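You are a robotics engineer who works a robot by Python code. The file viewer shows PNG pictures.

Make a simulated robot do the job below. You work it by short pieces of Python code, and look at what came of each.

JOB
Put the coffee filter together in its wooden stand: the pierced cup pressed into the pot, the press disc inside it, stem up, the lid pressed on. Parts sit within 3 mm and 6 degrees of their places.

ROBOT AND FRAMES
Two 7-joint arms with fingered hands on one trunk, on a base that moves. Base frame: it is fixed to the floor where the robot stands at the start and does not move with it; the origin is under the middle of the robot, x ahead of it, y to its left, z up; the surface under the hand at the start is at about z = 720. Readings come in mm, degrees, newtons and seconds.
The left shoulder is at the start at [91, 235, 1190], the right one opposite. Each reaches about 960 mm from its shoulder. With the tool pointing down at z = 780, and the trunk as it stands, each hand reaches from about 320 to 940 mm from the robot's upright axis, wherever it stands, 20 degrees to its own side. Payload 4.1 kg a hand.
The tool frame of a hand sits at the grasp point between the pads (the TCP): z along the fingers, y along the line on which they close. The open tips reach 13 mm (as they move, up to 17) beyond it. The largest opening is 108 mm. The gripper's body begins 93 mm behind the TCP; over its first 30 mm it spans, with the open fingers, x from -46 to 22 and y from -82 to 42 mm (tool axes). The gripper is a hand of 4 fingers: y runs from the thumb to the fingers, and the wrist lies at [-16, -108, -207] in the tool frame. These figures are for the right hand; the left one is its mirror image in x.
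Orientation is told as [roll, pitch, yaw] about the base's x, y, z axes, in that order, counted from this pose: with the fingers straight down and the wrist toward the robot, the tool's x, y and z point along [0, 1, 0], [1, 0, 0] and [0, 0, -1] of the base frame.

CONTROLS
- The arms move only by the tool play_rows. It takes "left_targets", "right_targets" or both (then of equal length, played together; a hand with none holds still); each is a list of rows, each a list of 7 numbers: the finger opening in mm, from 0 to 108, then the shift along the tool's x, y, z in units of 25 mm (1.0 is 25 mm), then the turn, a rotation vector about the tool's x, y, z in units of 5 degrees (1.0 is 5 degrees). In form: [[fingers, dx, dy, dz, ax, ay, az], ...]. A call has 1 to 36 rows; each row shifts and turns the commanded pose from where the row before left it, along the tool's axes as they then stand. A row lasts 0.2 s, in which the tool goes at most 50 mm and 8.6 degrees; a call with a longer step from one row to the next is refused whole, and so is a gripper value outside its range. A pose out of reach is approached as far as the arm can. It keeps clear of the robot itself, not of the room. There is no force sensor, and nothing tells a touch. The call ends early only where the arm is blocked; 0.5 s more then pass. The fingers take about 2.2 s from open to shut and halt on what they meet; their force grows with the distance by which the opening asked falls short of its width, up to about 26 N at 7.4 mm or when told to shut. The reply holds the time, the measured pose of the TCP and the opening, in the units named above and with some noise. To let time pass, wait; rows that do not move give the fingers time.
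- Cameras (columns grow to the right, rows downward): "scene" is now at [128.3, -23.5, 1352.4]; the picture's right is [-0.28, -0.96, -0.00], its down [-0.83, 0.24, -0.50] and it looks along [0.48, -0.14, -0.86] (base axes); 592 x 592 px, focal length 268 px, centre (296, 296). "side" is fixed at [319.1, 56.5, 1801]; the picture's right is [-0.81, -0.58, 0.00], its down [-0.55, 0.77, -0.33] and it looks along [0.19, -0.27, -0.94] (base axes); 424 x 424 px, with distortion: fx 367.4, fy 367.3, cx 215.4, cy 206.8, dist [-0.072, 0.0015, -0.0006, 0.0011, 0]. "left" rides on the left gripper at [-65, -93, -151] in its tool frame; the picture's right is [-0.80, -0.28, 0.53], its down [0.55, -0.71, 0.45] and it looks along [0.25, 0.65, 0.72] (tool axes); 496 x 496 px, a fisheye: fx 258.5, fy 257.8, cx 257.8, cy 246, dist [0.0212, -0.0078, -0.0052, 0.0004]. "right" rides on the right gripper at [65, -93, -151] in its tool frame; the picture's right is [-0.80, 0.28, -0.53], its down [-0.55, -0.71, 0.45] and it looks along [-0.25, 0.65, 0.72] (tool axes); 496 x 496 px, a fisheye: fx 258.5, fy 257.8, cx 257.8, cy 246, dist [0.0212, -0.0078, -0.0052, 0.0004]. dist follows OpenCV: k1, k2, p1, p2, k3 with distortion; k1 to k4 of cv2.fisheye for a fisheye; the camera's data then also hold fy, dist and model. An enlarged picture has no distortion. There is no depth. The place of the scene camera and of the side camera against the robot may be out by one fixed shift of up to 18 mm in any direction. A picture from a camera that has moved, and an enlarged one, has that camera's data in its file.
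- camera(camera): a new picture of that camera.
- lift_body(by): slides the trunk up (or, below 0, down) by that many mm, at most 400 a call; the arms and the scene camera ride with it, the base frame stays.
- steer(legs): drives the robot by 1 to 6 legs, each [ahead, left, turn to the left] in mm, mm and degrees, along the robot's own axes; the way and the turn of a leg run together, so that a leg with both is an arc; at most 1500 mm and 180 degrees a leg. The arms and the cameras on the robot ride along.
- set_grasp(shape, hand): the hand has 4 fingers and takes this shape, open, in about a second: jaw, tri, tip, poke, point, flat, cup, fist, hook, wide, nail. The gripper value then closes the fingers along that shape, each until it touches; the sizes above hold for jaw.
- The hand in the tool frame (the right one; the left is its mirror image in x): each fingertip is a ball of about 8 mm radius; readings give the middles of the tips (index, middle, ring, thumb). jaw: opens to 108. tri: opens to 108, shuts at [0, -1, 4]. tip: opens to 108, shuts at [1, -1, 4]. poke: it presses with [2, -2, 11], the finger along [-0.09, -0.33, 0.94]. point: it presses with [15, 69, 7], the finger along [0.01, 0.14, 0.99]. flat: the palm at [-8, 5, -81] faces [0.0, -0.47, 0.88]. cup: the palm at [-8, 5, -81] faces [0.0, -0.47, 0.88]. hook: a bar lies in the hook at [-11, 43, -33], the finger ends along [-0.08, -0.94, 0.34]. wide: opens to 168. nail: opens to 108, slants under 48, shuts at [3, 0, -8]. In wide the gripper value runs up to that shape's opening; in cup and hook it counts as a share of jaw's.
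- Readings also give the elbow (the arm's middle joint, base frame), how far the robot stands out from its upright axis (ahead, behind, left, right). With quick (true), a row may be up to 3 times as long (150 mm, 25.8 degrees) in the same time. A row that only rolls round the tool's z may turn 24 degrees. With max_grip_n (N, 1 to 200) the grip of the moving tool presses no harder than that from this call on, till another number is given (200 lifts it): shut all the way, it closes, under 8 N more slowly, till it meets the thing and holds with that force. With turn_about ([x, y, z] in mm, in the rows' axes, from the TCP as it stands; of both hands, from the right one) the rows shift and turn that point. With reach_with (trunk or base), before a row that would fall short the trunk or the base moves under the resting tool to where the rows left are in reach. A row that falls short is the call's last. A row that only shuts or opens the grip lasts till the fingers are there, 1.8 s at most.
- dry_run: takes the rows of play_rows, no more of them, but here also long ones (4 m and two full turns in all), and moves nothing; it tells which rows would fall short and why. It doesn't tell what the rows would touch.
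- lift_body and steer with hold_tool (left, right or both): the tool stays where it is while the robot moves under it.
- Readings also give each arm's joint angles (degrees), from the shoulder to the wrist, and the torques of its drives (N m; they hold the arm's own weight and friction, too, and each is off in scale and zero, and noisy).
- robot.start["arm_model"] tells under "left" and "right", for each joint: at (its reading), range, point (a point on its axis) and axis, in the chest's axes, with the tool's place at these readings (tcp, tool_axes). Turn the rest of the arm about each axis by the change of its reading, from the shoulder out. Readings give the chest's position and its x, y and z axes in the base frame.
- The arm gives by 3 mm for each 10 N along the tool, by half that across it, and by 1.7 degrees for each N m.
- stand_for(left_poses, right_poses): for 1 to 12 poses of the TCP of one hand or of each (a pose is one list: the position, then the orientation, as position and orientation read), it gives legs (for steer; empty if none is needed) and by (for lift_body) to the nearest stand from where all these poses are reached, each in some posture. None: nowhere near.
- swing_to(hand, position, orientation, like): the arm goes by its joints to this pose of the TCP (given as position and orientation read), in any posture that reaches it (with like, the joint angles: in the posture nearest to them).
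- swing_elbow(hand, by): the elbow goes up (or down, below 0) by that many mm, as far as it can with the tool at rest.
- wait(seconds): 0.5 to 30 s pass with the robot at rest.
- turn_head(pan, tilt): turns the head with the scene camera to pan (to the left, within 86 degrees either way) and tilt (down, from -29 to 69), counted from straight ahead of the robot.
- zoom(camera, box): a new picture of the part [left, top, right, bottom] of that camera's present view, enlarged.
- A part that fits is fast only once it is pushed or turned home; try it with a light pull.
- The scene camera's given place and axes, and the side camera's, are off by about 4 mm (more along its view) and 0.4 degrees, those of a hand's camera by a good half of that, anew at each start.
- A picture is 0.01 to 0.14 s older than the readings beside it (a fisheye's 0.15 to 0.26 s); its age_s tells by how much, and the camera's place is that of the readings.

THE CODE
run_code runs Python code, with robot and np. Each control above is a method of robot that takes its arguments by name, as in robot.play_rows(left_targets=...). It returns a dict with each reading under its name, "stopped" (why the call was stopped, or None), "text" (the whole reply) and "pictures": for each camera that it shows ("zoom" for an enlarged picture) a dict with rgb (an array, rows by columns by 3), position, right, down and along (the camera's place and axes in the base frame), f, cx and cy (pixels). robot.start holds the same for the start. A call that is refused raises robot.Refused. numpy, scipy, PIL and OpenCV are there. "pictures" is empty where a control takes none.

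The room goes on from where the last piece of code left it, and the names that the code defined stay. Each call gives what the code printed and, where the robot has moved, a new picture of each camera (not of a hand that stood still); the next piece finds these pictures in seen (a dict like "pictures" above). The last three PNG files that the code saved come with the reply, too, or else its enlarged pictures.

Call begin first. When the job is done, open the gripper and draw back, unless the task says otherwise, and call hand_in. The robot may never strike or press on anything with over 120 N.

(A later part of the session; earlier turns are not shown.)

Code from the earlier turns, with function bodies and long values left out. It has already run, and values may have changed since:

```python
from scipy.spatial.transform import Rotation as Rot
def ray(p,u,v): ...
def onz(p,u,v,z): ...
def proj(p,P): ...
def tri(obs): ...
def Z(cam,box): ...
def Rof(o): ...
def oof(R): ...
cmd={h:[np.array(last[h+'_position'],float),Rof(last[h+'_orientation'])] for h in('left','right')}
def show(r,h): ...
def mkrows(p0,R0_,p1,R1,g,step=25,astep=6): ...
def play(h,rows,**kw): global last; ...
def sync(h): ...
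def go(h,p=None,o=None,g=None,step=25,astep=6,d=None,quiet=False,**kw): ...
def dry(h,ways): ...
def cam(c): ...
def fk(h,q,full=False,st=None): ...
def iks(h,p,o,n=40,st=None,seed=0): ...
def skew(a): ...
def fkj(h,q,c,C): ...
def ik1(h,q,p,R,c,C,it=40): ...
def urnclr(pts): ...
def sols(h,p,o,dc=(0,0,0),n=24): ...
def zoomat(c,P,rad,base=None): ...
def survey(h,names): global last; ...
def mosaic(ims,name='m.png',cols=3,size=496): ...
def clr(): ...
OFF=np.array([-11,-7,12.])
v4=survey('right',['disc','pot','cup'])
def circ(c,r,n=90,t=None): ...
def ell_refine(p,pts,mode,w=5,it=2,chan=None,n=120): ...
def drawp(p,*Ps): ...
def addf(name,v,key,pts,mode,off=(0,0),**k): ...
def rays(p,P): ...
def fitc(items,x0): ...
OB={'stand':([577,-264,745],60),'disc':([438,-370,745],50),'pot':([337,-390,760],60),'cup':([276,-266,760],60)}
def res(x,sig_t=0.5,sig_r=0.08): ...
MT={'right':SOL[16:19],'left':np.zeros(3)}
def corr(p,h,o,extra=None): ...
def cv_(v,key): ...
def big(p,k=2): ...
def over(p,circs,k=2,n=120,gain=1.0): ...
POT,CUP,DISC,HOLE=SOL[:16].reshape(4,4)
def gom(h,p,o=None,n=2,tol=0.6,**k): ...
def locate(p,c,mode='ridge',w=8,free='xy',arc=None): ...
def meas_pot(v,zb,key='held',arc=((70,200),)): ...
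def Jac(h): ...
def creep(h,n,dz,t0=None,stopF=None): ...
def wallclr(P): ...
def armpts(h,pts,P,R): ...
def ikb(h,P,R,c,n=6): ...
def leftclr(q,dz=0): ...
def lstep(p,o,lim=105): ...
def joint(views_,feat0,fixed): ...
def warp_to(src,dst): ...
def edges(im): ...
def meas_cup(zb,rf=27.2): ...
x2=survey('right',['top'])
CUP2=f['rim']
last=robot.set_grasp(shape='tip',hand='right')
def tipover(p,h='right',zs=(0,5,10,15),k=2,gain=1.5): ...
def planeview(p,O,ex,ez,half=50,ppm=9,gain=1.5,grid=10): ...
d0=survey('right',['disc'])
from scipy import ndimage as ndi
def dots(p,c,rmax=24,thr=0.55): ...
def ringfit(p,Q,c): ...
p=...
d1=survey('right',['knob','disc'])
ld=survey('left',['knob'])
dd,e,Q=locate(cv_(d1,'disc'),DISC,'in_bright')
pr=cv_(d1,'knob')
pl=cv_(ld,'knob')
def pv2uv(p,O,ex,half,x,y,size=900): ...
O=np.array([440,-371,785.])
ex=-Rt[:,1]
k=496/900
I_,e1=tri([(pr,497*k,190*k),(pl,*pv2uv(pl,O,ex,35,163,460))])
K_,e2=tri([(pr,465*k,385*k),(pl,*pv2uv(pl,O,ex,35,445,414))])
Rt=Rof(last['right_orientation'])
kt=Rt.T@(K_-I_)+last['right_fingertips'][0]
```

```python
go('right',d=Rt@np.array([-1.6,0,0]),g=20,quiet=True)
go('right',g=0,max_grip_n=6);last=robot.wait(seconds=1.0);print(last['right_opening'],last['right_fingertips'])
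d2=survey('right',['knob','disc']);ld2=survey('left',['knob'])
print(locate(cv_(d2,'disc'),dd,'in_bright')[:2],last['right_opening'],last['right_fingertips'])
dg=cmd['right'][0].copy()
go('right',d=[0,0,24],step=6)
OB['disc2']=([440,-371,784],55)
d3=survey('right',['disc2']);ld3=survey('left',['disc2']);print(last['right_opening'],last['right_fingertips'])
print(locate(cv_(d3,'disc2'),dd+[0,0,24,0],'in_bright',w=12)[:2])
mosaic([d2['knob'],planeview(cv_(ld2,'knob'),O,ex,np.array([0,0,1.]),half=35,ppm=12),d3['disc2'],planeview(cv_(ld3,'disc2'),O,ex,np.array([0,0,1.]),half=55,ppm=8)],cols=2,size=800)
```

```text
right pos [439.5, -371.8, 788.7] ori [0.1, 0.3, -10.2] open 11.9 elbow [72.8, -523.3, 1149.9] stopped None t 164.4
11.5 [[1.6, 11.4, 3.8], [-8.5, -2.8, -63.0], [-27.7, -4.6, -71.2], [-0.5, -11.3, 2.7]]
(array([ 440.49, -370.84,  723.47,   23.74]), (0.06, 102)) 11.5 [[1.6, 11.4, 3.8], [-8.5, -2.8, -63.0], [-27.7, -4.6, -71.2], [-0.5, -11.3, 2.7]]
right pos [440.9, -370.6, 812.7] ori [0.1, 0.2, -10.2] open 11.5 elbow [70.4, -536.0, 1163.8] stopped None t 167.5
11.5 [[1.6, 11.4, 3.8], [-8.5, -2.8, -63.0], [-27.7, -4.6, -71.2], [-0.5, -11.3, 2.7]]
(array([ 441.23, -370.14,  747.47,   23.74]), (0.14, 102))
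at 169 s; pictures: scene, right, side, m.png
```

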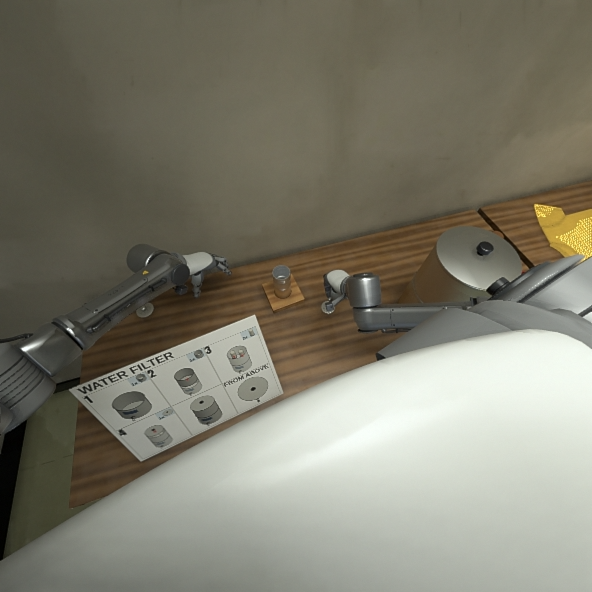

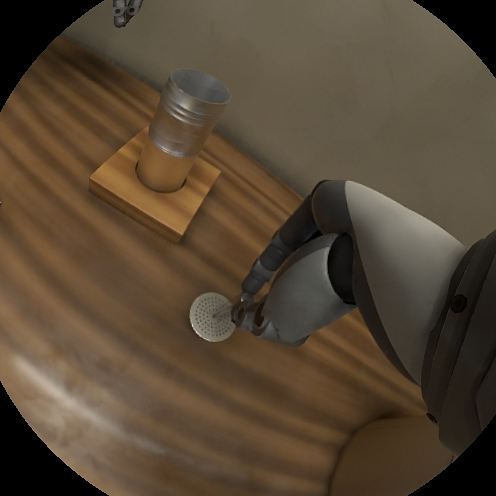

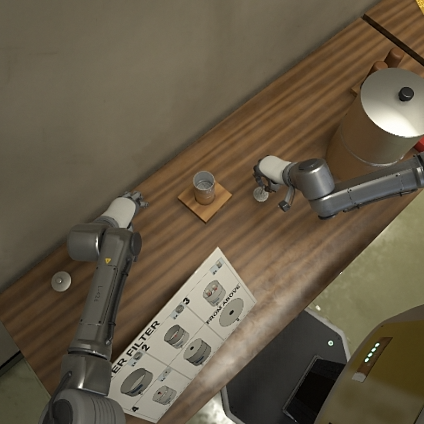

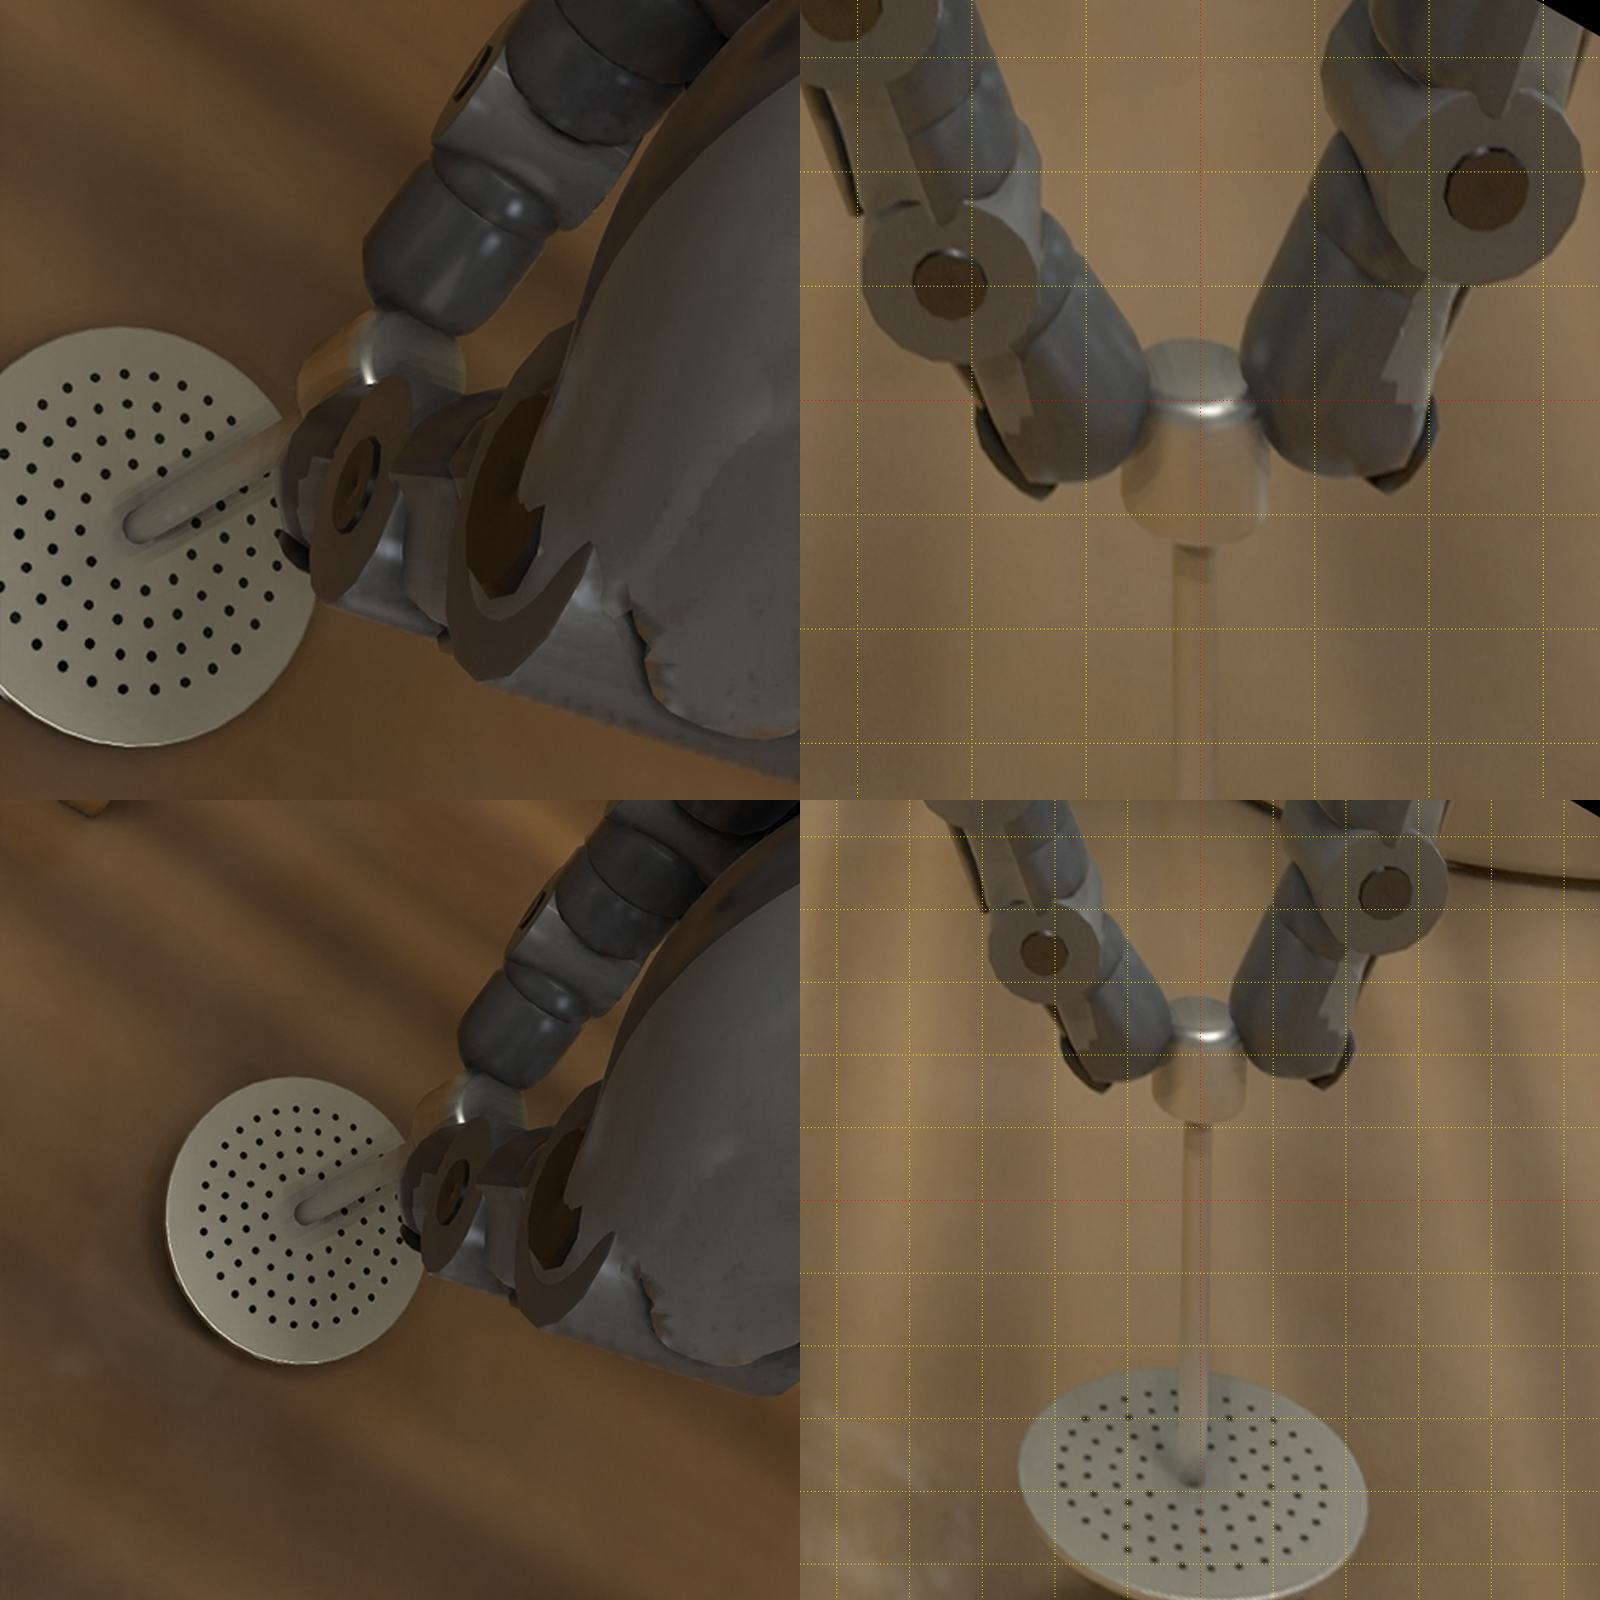

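```python
go('right',[440,-371,955],step=15);print(last['right_fingertips'])
go('right',[576,-264.8,955],step=15);print(clr(),last['right_opening'])
go('right',d=[0,0,-14],step=7)
OB['held']=([576.3,-264.1,885],52)
def meas_disc(zt):
    u=survey('right',['held']);l=survey('left',['held'])
    pr=cv_(u,'held');pl=cv_(l,'held')
    a1=locate(pr,CUP2,'ridge',w=10,arc=((40,220),));sh=np.r_[a1[0][:2]-CUP2[:2],0,0]
    a2=locate(pr,np.array([*CUP2[:2],zt,23.74])+sh,'edge',w=14,arc=((-20,200),))
    b1=locate(pl,CUP2,'ridge',w=10,arc=((-10,200),));sh=np.r_[b1[0][:2]-CUP2[:2],0,0]
    b2=locate(pl,np.array([*CUP2[:2],zt,23.74])+sh,'edge',w=14)
    print('R',a2[0][:2]-a1[0][:2],a1[1],a2[1],'L',b2[0][:2]-b1[0][:2],b1[1],b2[1])
    f,t,sd=joint([(pr,{'pot':a1[2],'foot':a2[2]}),(pl,{'pot':b1[2],'foot':b2[2]})],{'pot':CUP2,'foot':[*CUP2[:2],zt,23.74]},{'pot':[0,1,2,3],'foot':[3]})
    print(f['foot'],'off',f['foot'][:3]-CUP2[:3],t.ravel(),round(sd,2))
    g_=lambda p:dict(p,rgb=np.clip(255*(p['rgb']/255.)**(1/1.4),0,255).astype(np.uint8))
    return f['foot'],[drawp(big(g_(pr)),*[a[2]*2+.5 for a in (a1,a2)]),drawp(big(g_(pl)),*[a[2]*2+.5 for a in (b1,b2)])],u,l
ft,ims,d4,ld4=meas_disc(723.5+cmd['right'][0][2]-dg[2])
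mosaic(ims,cols=2,size=900)
```

```text
right pos [439.6, -373.0, 956.5] ori [0.1, 0.3, -10.2] open 11.5 elbow [84.7, -590.4, 1248.6] stopped None t 171.0
[[1.6, 11.4, 3.8], [-8.5, -2.8, -63.0], [-27.7, -4.6, -71.2], [-0.5, -11.3, 2.7]]
right pos [576.0, -263.9, 955.2] ori [0.1, 0.3, -10.2] open 11.1 elbow [226.6, -503.7, 1172.7] stopped None t 173.9
105 11.1
right pos [576.2, -264.9, 943.4] ori [0.1, 0.3, -10.2] open 11.1 elbow [222.3, -501.0, 1165.9] stopped None t 174.6
R [ 2.24 -0.38] (0.06, 90) (0.18, 98) L [2.55 0.58] (0.2, 69) (0.27, 69)
[ 578.69 -264.64  876.25   23.74] off [ 2.43 -0.51 10.06] [-0.82 -1.02 -1.62  0.05 -1.14 -0.59] 0.19
at 176 s; pictures: scene, right, side, m.png
```

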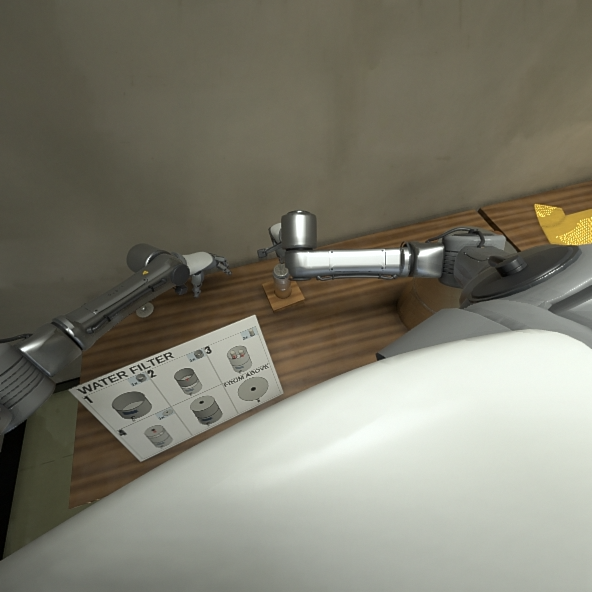

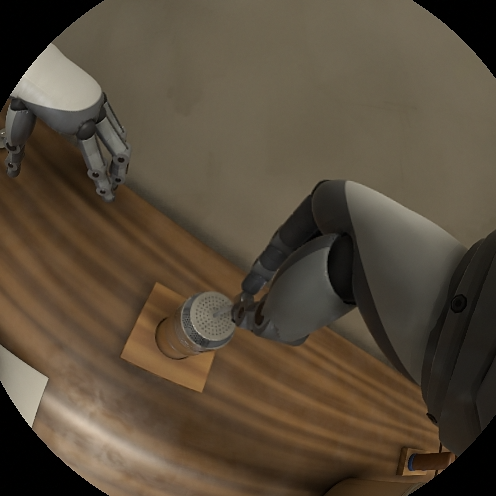

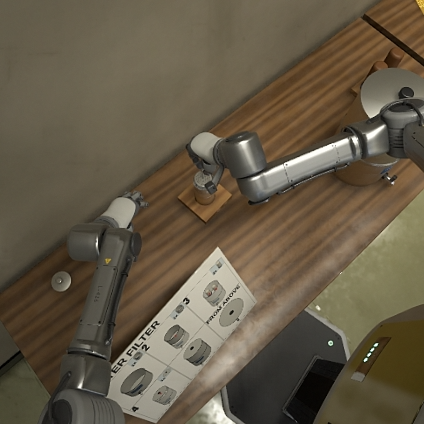

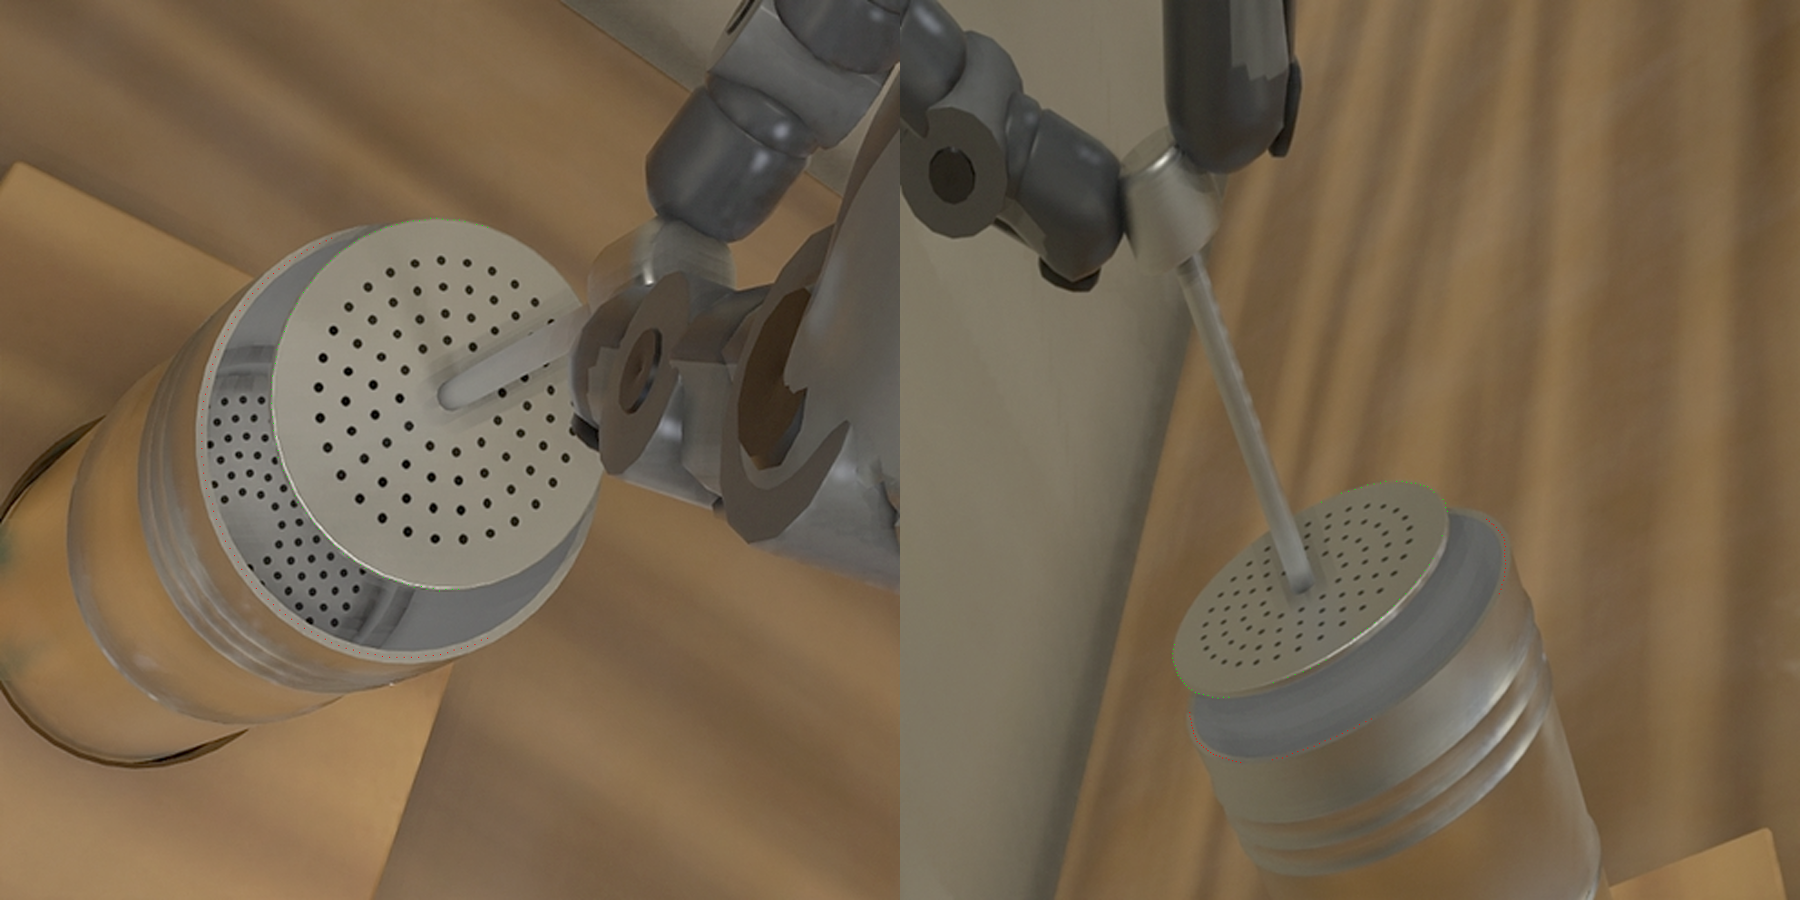

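```python
Rn=Rot.from_euler('y',1.1,degrees=True).as_matrix()@cmd['right'][1]
go('right',o=Rn,d=[-1.1,0.5,-5],step=5)
ft,ims,d4,ld4=meas_disc(871.3)
e=CUP2[:2]-ft[:2]
if np.linalg.norm(e)<1.8:
    go('right',d=[e[0]*.7,e[1]*.7,0],quiet=True)
    go('right',d=[0,0,-54],step=6)
    OB['mouth']=([576.3,-264.1,866],48)
    d5=survey('right',['mouth']);ld5=survey('left',['mouth']);ims+=[d5['mouth'],planeview(cv_(ld5,'mouth'),CUP2[:3],ex,np.array([0,0,1.]),half=45,ppm=10)]
    print(cmd['right'][0],last['right_fingertips'])
mosaic(ims,cols=2,size=800)
```

```text
right pos [576.9, -265.2, 936.6] ori [-0.1, 1.0, -10.2] open 12.2 elbow [223.2, -498.9, 1162.2] stopped None t 176.4
R [-1.53  0.11] (0.06, 90) (0.11, 109) L [-1.6   0.22] (0.19, 71) (0.22, 53)
[ 574.79 -264.06  871.19   23.74] off [-1.47  0.08  4.99] [-0.13 -0.35  0.51  0.14 -0.72 -0.28] 0.14
right pos [577.1, -265.8, 884.9] ori [0.0, 1.0, -10.2] open 10.1 elbow [215.6, -482.8, 1146.7] stopped None t 179.9
[ 575.93 -264.35  882.  ] [[1.0, 11.5, 4.0], [-9.1, -2.2, -63.7], [-26.9, -3.7, -70.4], [-0.4, -11.9, 3.0]]
at 181 s; pictures: scene, right, side, m.png
```

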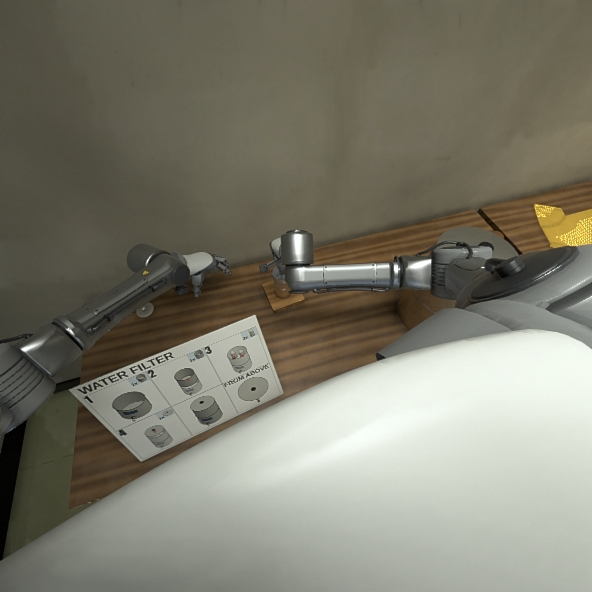

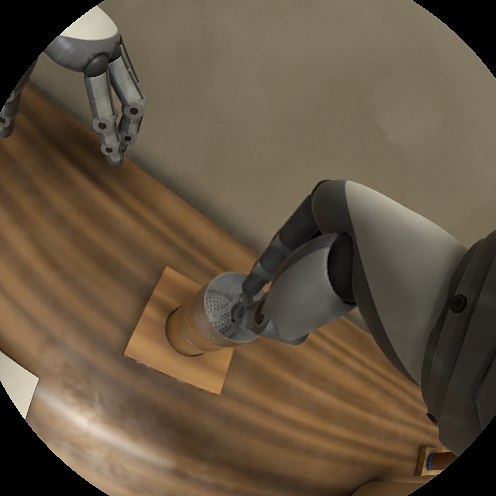

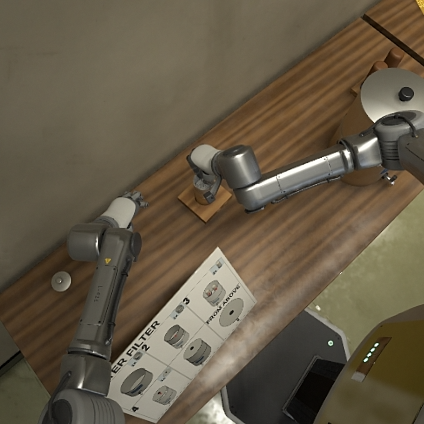

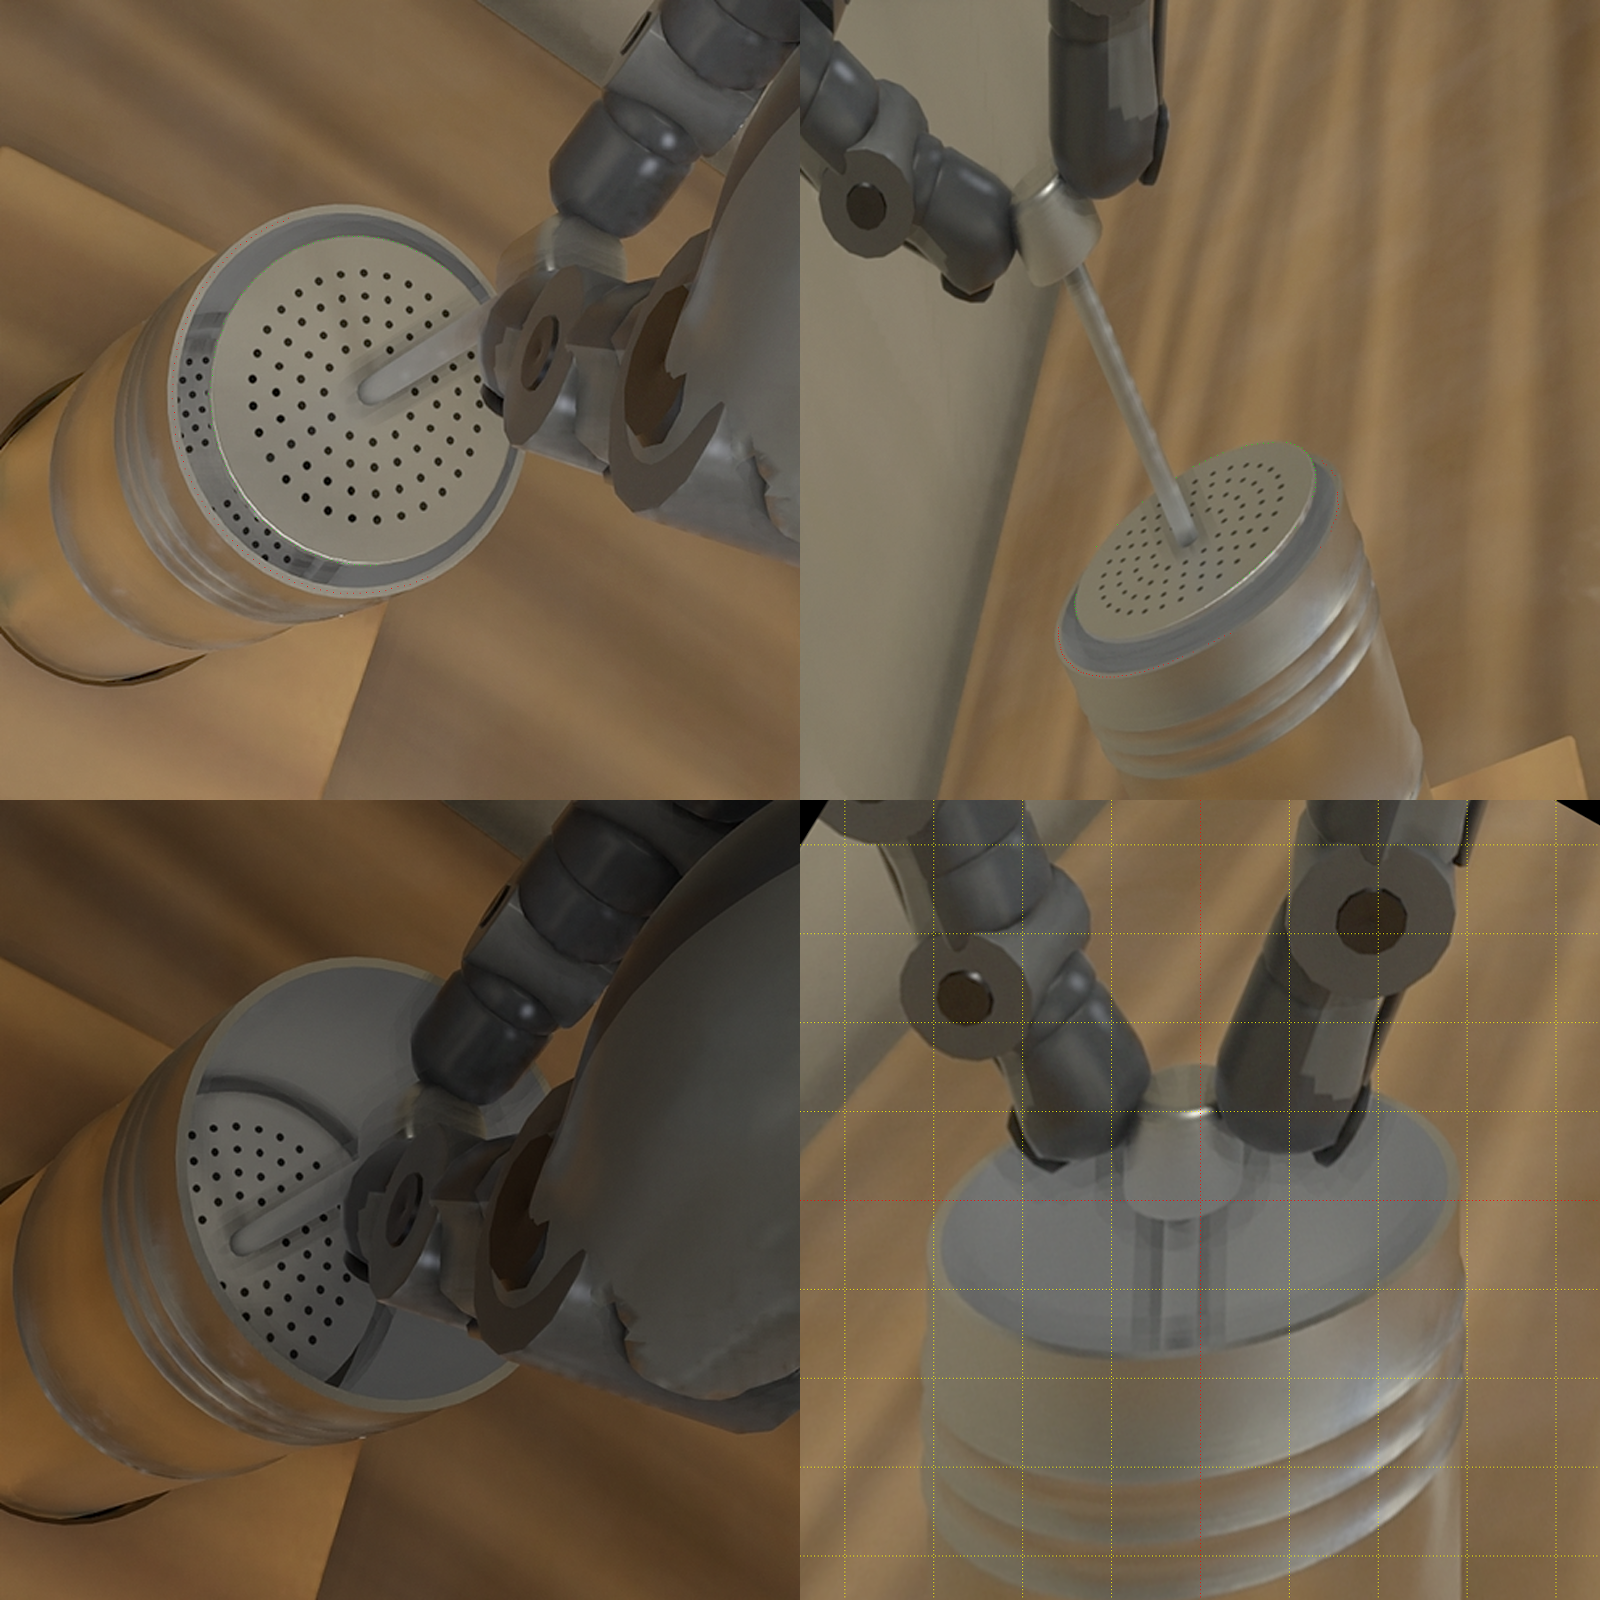

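```python
def disc_off(v,key,zt):
    pr=cv_(v,key);a1=locate(pr,CUP2,'ridge',w=10,arc=((10,190),))
    cc=np.array([*a1[0][:2],zt]);Q=dots(pr,cc,rmax=21);b_=ringfit(pr,Q,cc)
    print('rim',a1[0],a1[1],'dots',len(Q),'disc off',np.array(b_[1:3]),np.unique(b_[3].round(0)));return np.array(b_[1:3])
def dots(p,c,rmax=24,thr=0.55):
    g=p['rgb'].astype(float).mean(2);bg=ndi.median_filter(g,17);m=g<thr*bg
    lab,n=ndi.label(m);out=[]
    for i in range(1,n+1):
        yy,xx=np.nonzero(lab==i)
        if 5<=len(yy)<=70 and 1<np.ptp(yy)<10 and 1<np.ptp(xx)<10:
            X=onz(p,xx.mean(),yy.mean(),c[2])
            if np.linalg.norm(X[:2]-c[:2])<rmax: out.append((xx.mean(),yy.mean()))
    return np.array(out)
e=disc_off(d5,'mouth',817.3)
go('right',d=[*np.clip(-e*0.7,-1,1),-6],step=3)
t0=np.mean([robot.wait(seconds=0.5)['right_joint torques'] for _ in range(3)],0)
creep('right',5,-2,t0=t0,stopF=3.5)
d6=survey('right',['mouth']);ld6=survey('left',['mouth'])
e=disc_off(d6,'mouth',817.3+cmd['right'][0][2]-882);print(last['right_fingertips'])
mosaic([d6['mouth'],planeview(cv_(ld6,'mouth'),CUP2[:3],ex,np.array([0,0,1.]),half=45,ppm=10)],cols=2,size=900)
```

```text
rim [ 576.1  -262.96  866.2    28.06] (0.1, 72) dots 45 disc off [ 1.9 -0.2] [ 7. 11. 14. 18.]
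right pos [576.6, -262.7, 877.1] ori [-0.1, 1.0, -10.2] open 4.7 elbow [215.0, -480.3, 1144.5] stopped None t 181.9
cmd z 874.0 [575.7, -263.5, 875.2] [-0.1, 1.0, -10.2] F [ 0.2  0.2 -0.1] tq [13.05  8.61  7.45  5.87 -1.47  0.27 -0.05] open 0.3
cmd z 872.0 [576.5, -264.9, 874.2] [-0.1, 1.0, -10.2] F [-0.9  0.3  1.1] tq [13.54  8.56  7.41  6.27 -1.43  0.22 -0.03] open 0.3
cmd z 870.0 [576.1, -262.9, 872.6] [0.0, 1.0, -10.2] F [-1.  -0.3  0.3] tq [12.59  9.39  7.46  5.88 -1.32  0.09 -0.05] open 0.3
cmd z 868.0 [576.8, -262.9, 872.1] [0.0, 0.9, -10.2] F [-1.1  0.2 -3. ] tq [11.92  8.27  6.13  5.15 -0.78  0.02 -0.05] open 0.3
cmd z 866.0 [577.1, -263.3, 871.8] [0.0, 0.7, -10.1] F [ 0.9 -0.2 -9. ] tq [ 9.56  7.8   4.75  3.26 -0.37 -0.13 -0.11] open 0.3
rim [ 577.26 -265.43  866.2    28.06] (0.09, 62) dots 20 disc off [-0.4  0.4] [11. 14. 18.]
[[2.2, 3.4, 5.0], [-9.0, -3.1, -62.7], [-27.4, -5.4, -70.9], [1.3, -7.5, 4.2]]
at 189 s; pictures: scene, right, side, m.png
```

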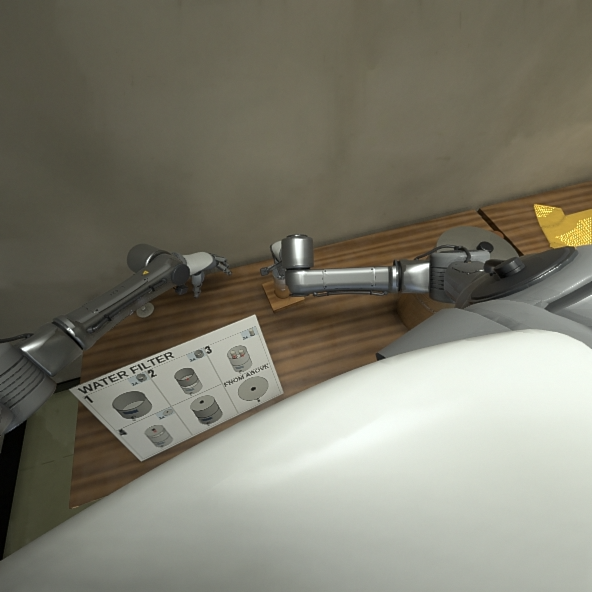

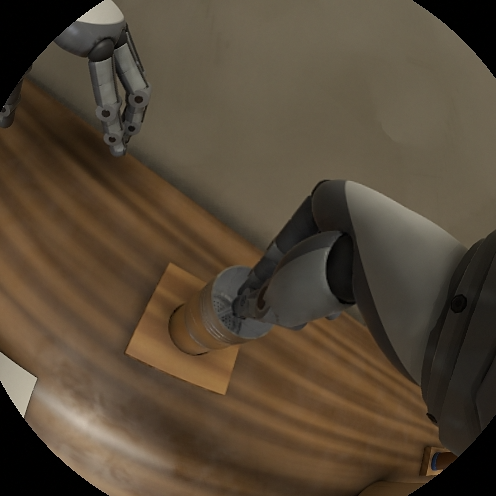

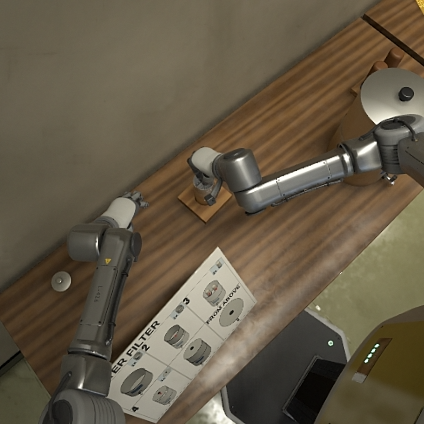

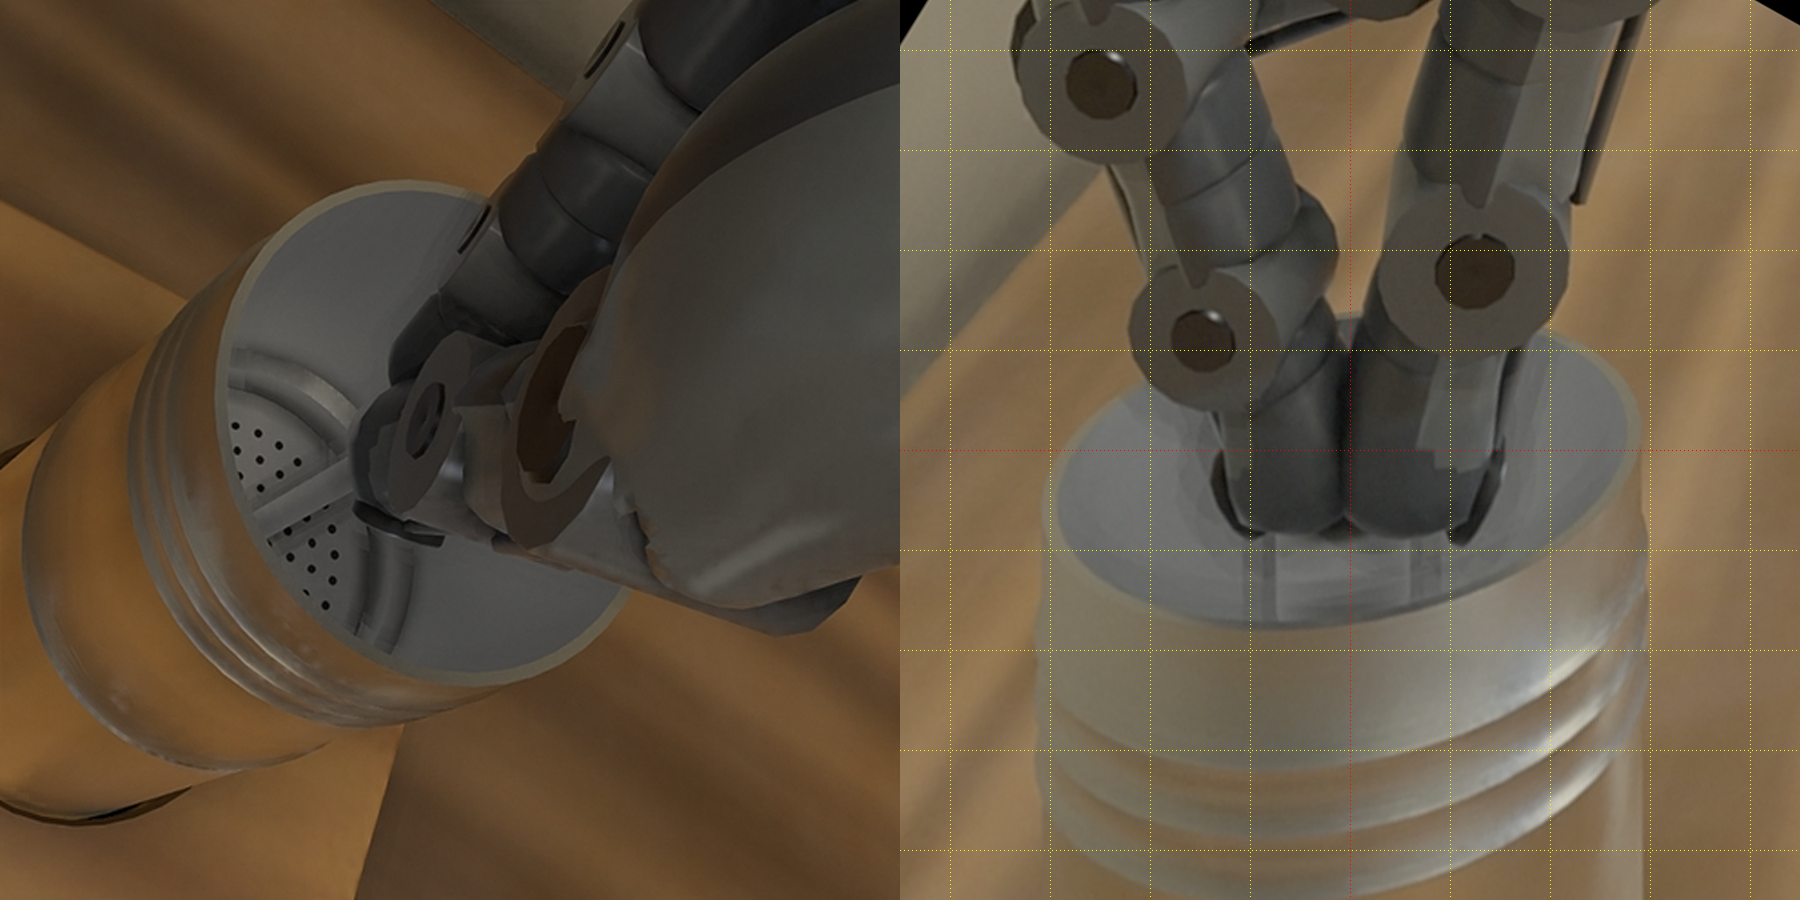

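```python
go('right',d=[0,0,50],step=10)
go('right',[600,-290,950],[0,0,-10],g=40)
OB['top']=([576.3,-264.1,845],50)
y1=survey('right',['top']);ly=survey('left',['top'])
go('right',[650,-330,950],[0,0,-10]);print(clr())
y2=survey('right',['top'])
for y in (y1,y2):
    pr=cv_(y,'top');a1=locate(pr,CUP2,'ridge',w=12);cc=np.array([*a1[0][:2],799.2]);Q=dots(pr,cc,rmax=21);b_=ringfit(pr,Q,cc)
    print('rim',a1[0],a1[1],'dots',len(Q),'disc off',np.array(b_[1:3]),np.unique(b_[3].round(0)))
mosaic([over(cv_(y1,'top'),[CUP2],gain=1.4),over(cv_(y2,'top'),[CUP2],gain=1.4),over(cv_(ly,'top'),[CUP2],gain=1.4),zoomat('side',np.array([576,-264,840])-OFF,70)],cols=2,size=900)
```

```text
right pos [576.5, -264.6, 916.3] ori [-0.2, 0.8, -10.2] open 0.3 elbow [222.7, -489.5, 1153.6] stopped None t 190.0
right pos [602.1, -288.8, 950.2] ori [0.1, 0.1, -10.1] open 32.8 elbow [234.2, -508.0, 1178.7] stopped None t 191.0
right pos [650.6, -328.2, 949.4] ori [0.1, 0.0, -10.2] open 36.8 elbow [251.9, -508.5, 1198.3] stopped None t 193.8
127
rim [ 577.12 -263.32  866.2    28.06] (0.05, 119) dots 64 disc off [ 0.5 -0.3] [ 7. 11. 14. 18.]
rim [ 576.21 -264.16  866.2    28.06] (0.04, 120) dots 74 disc off [ 0.5 -0.4] [ 7. 11. 14. 18.]
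at 194 s; pictures: scene, right, side, m.png
```

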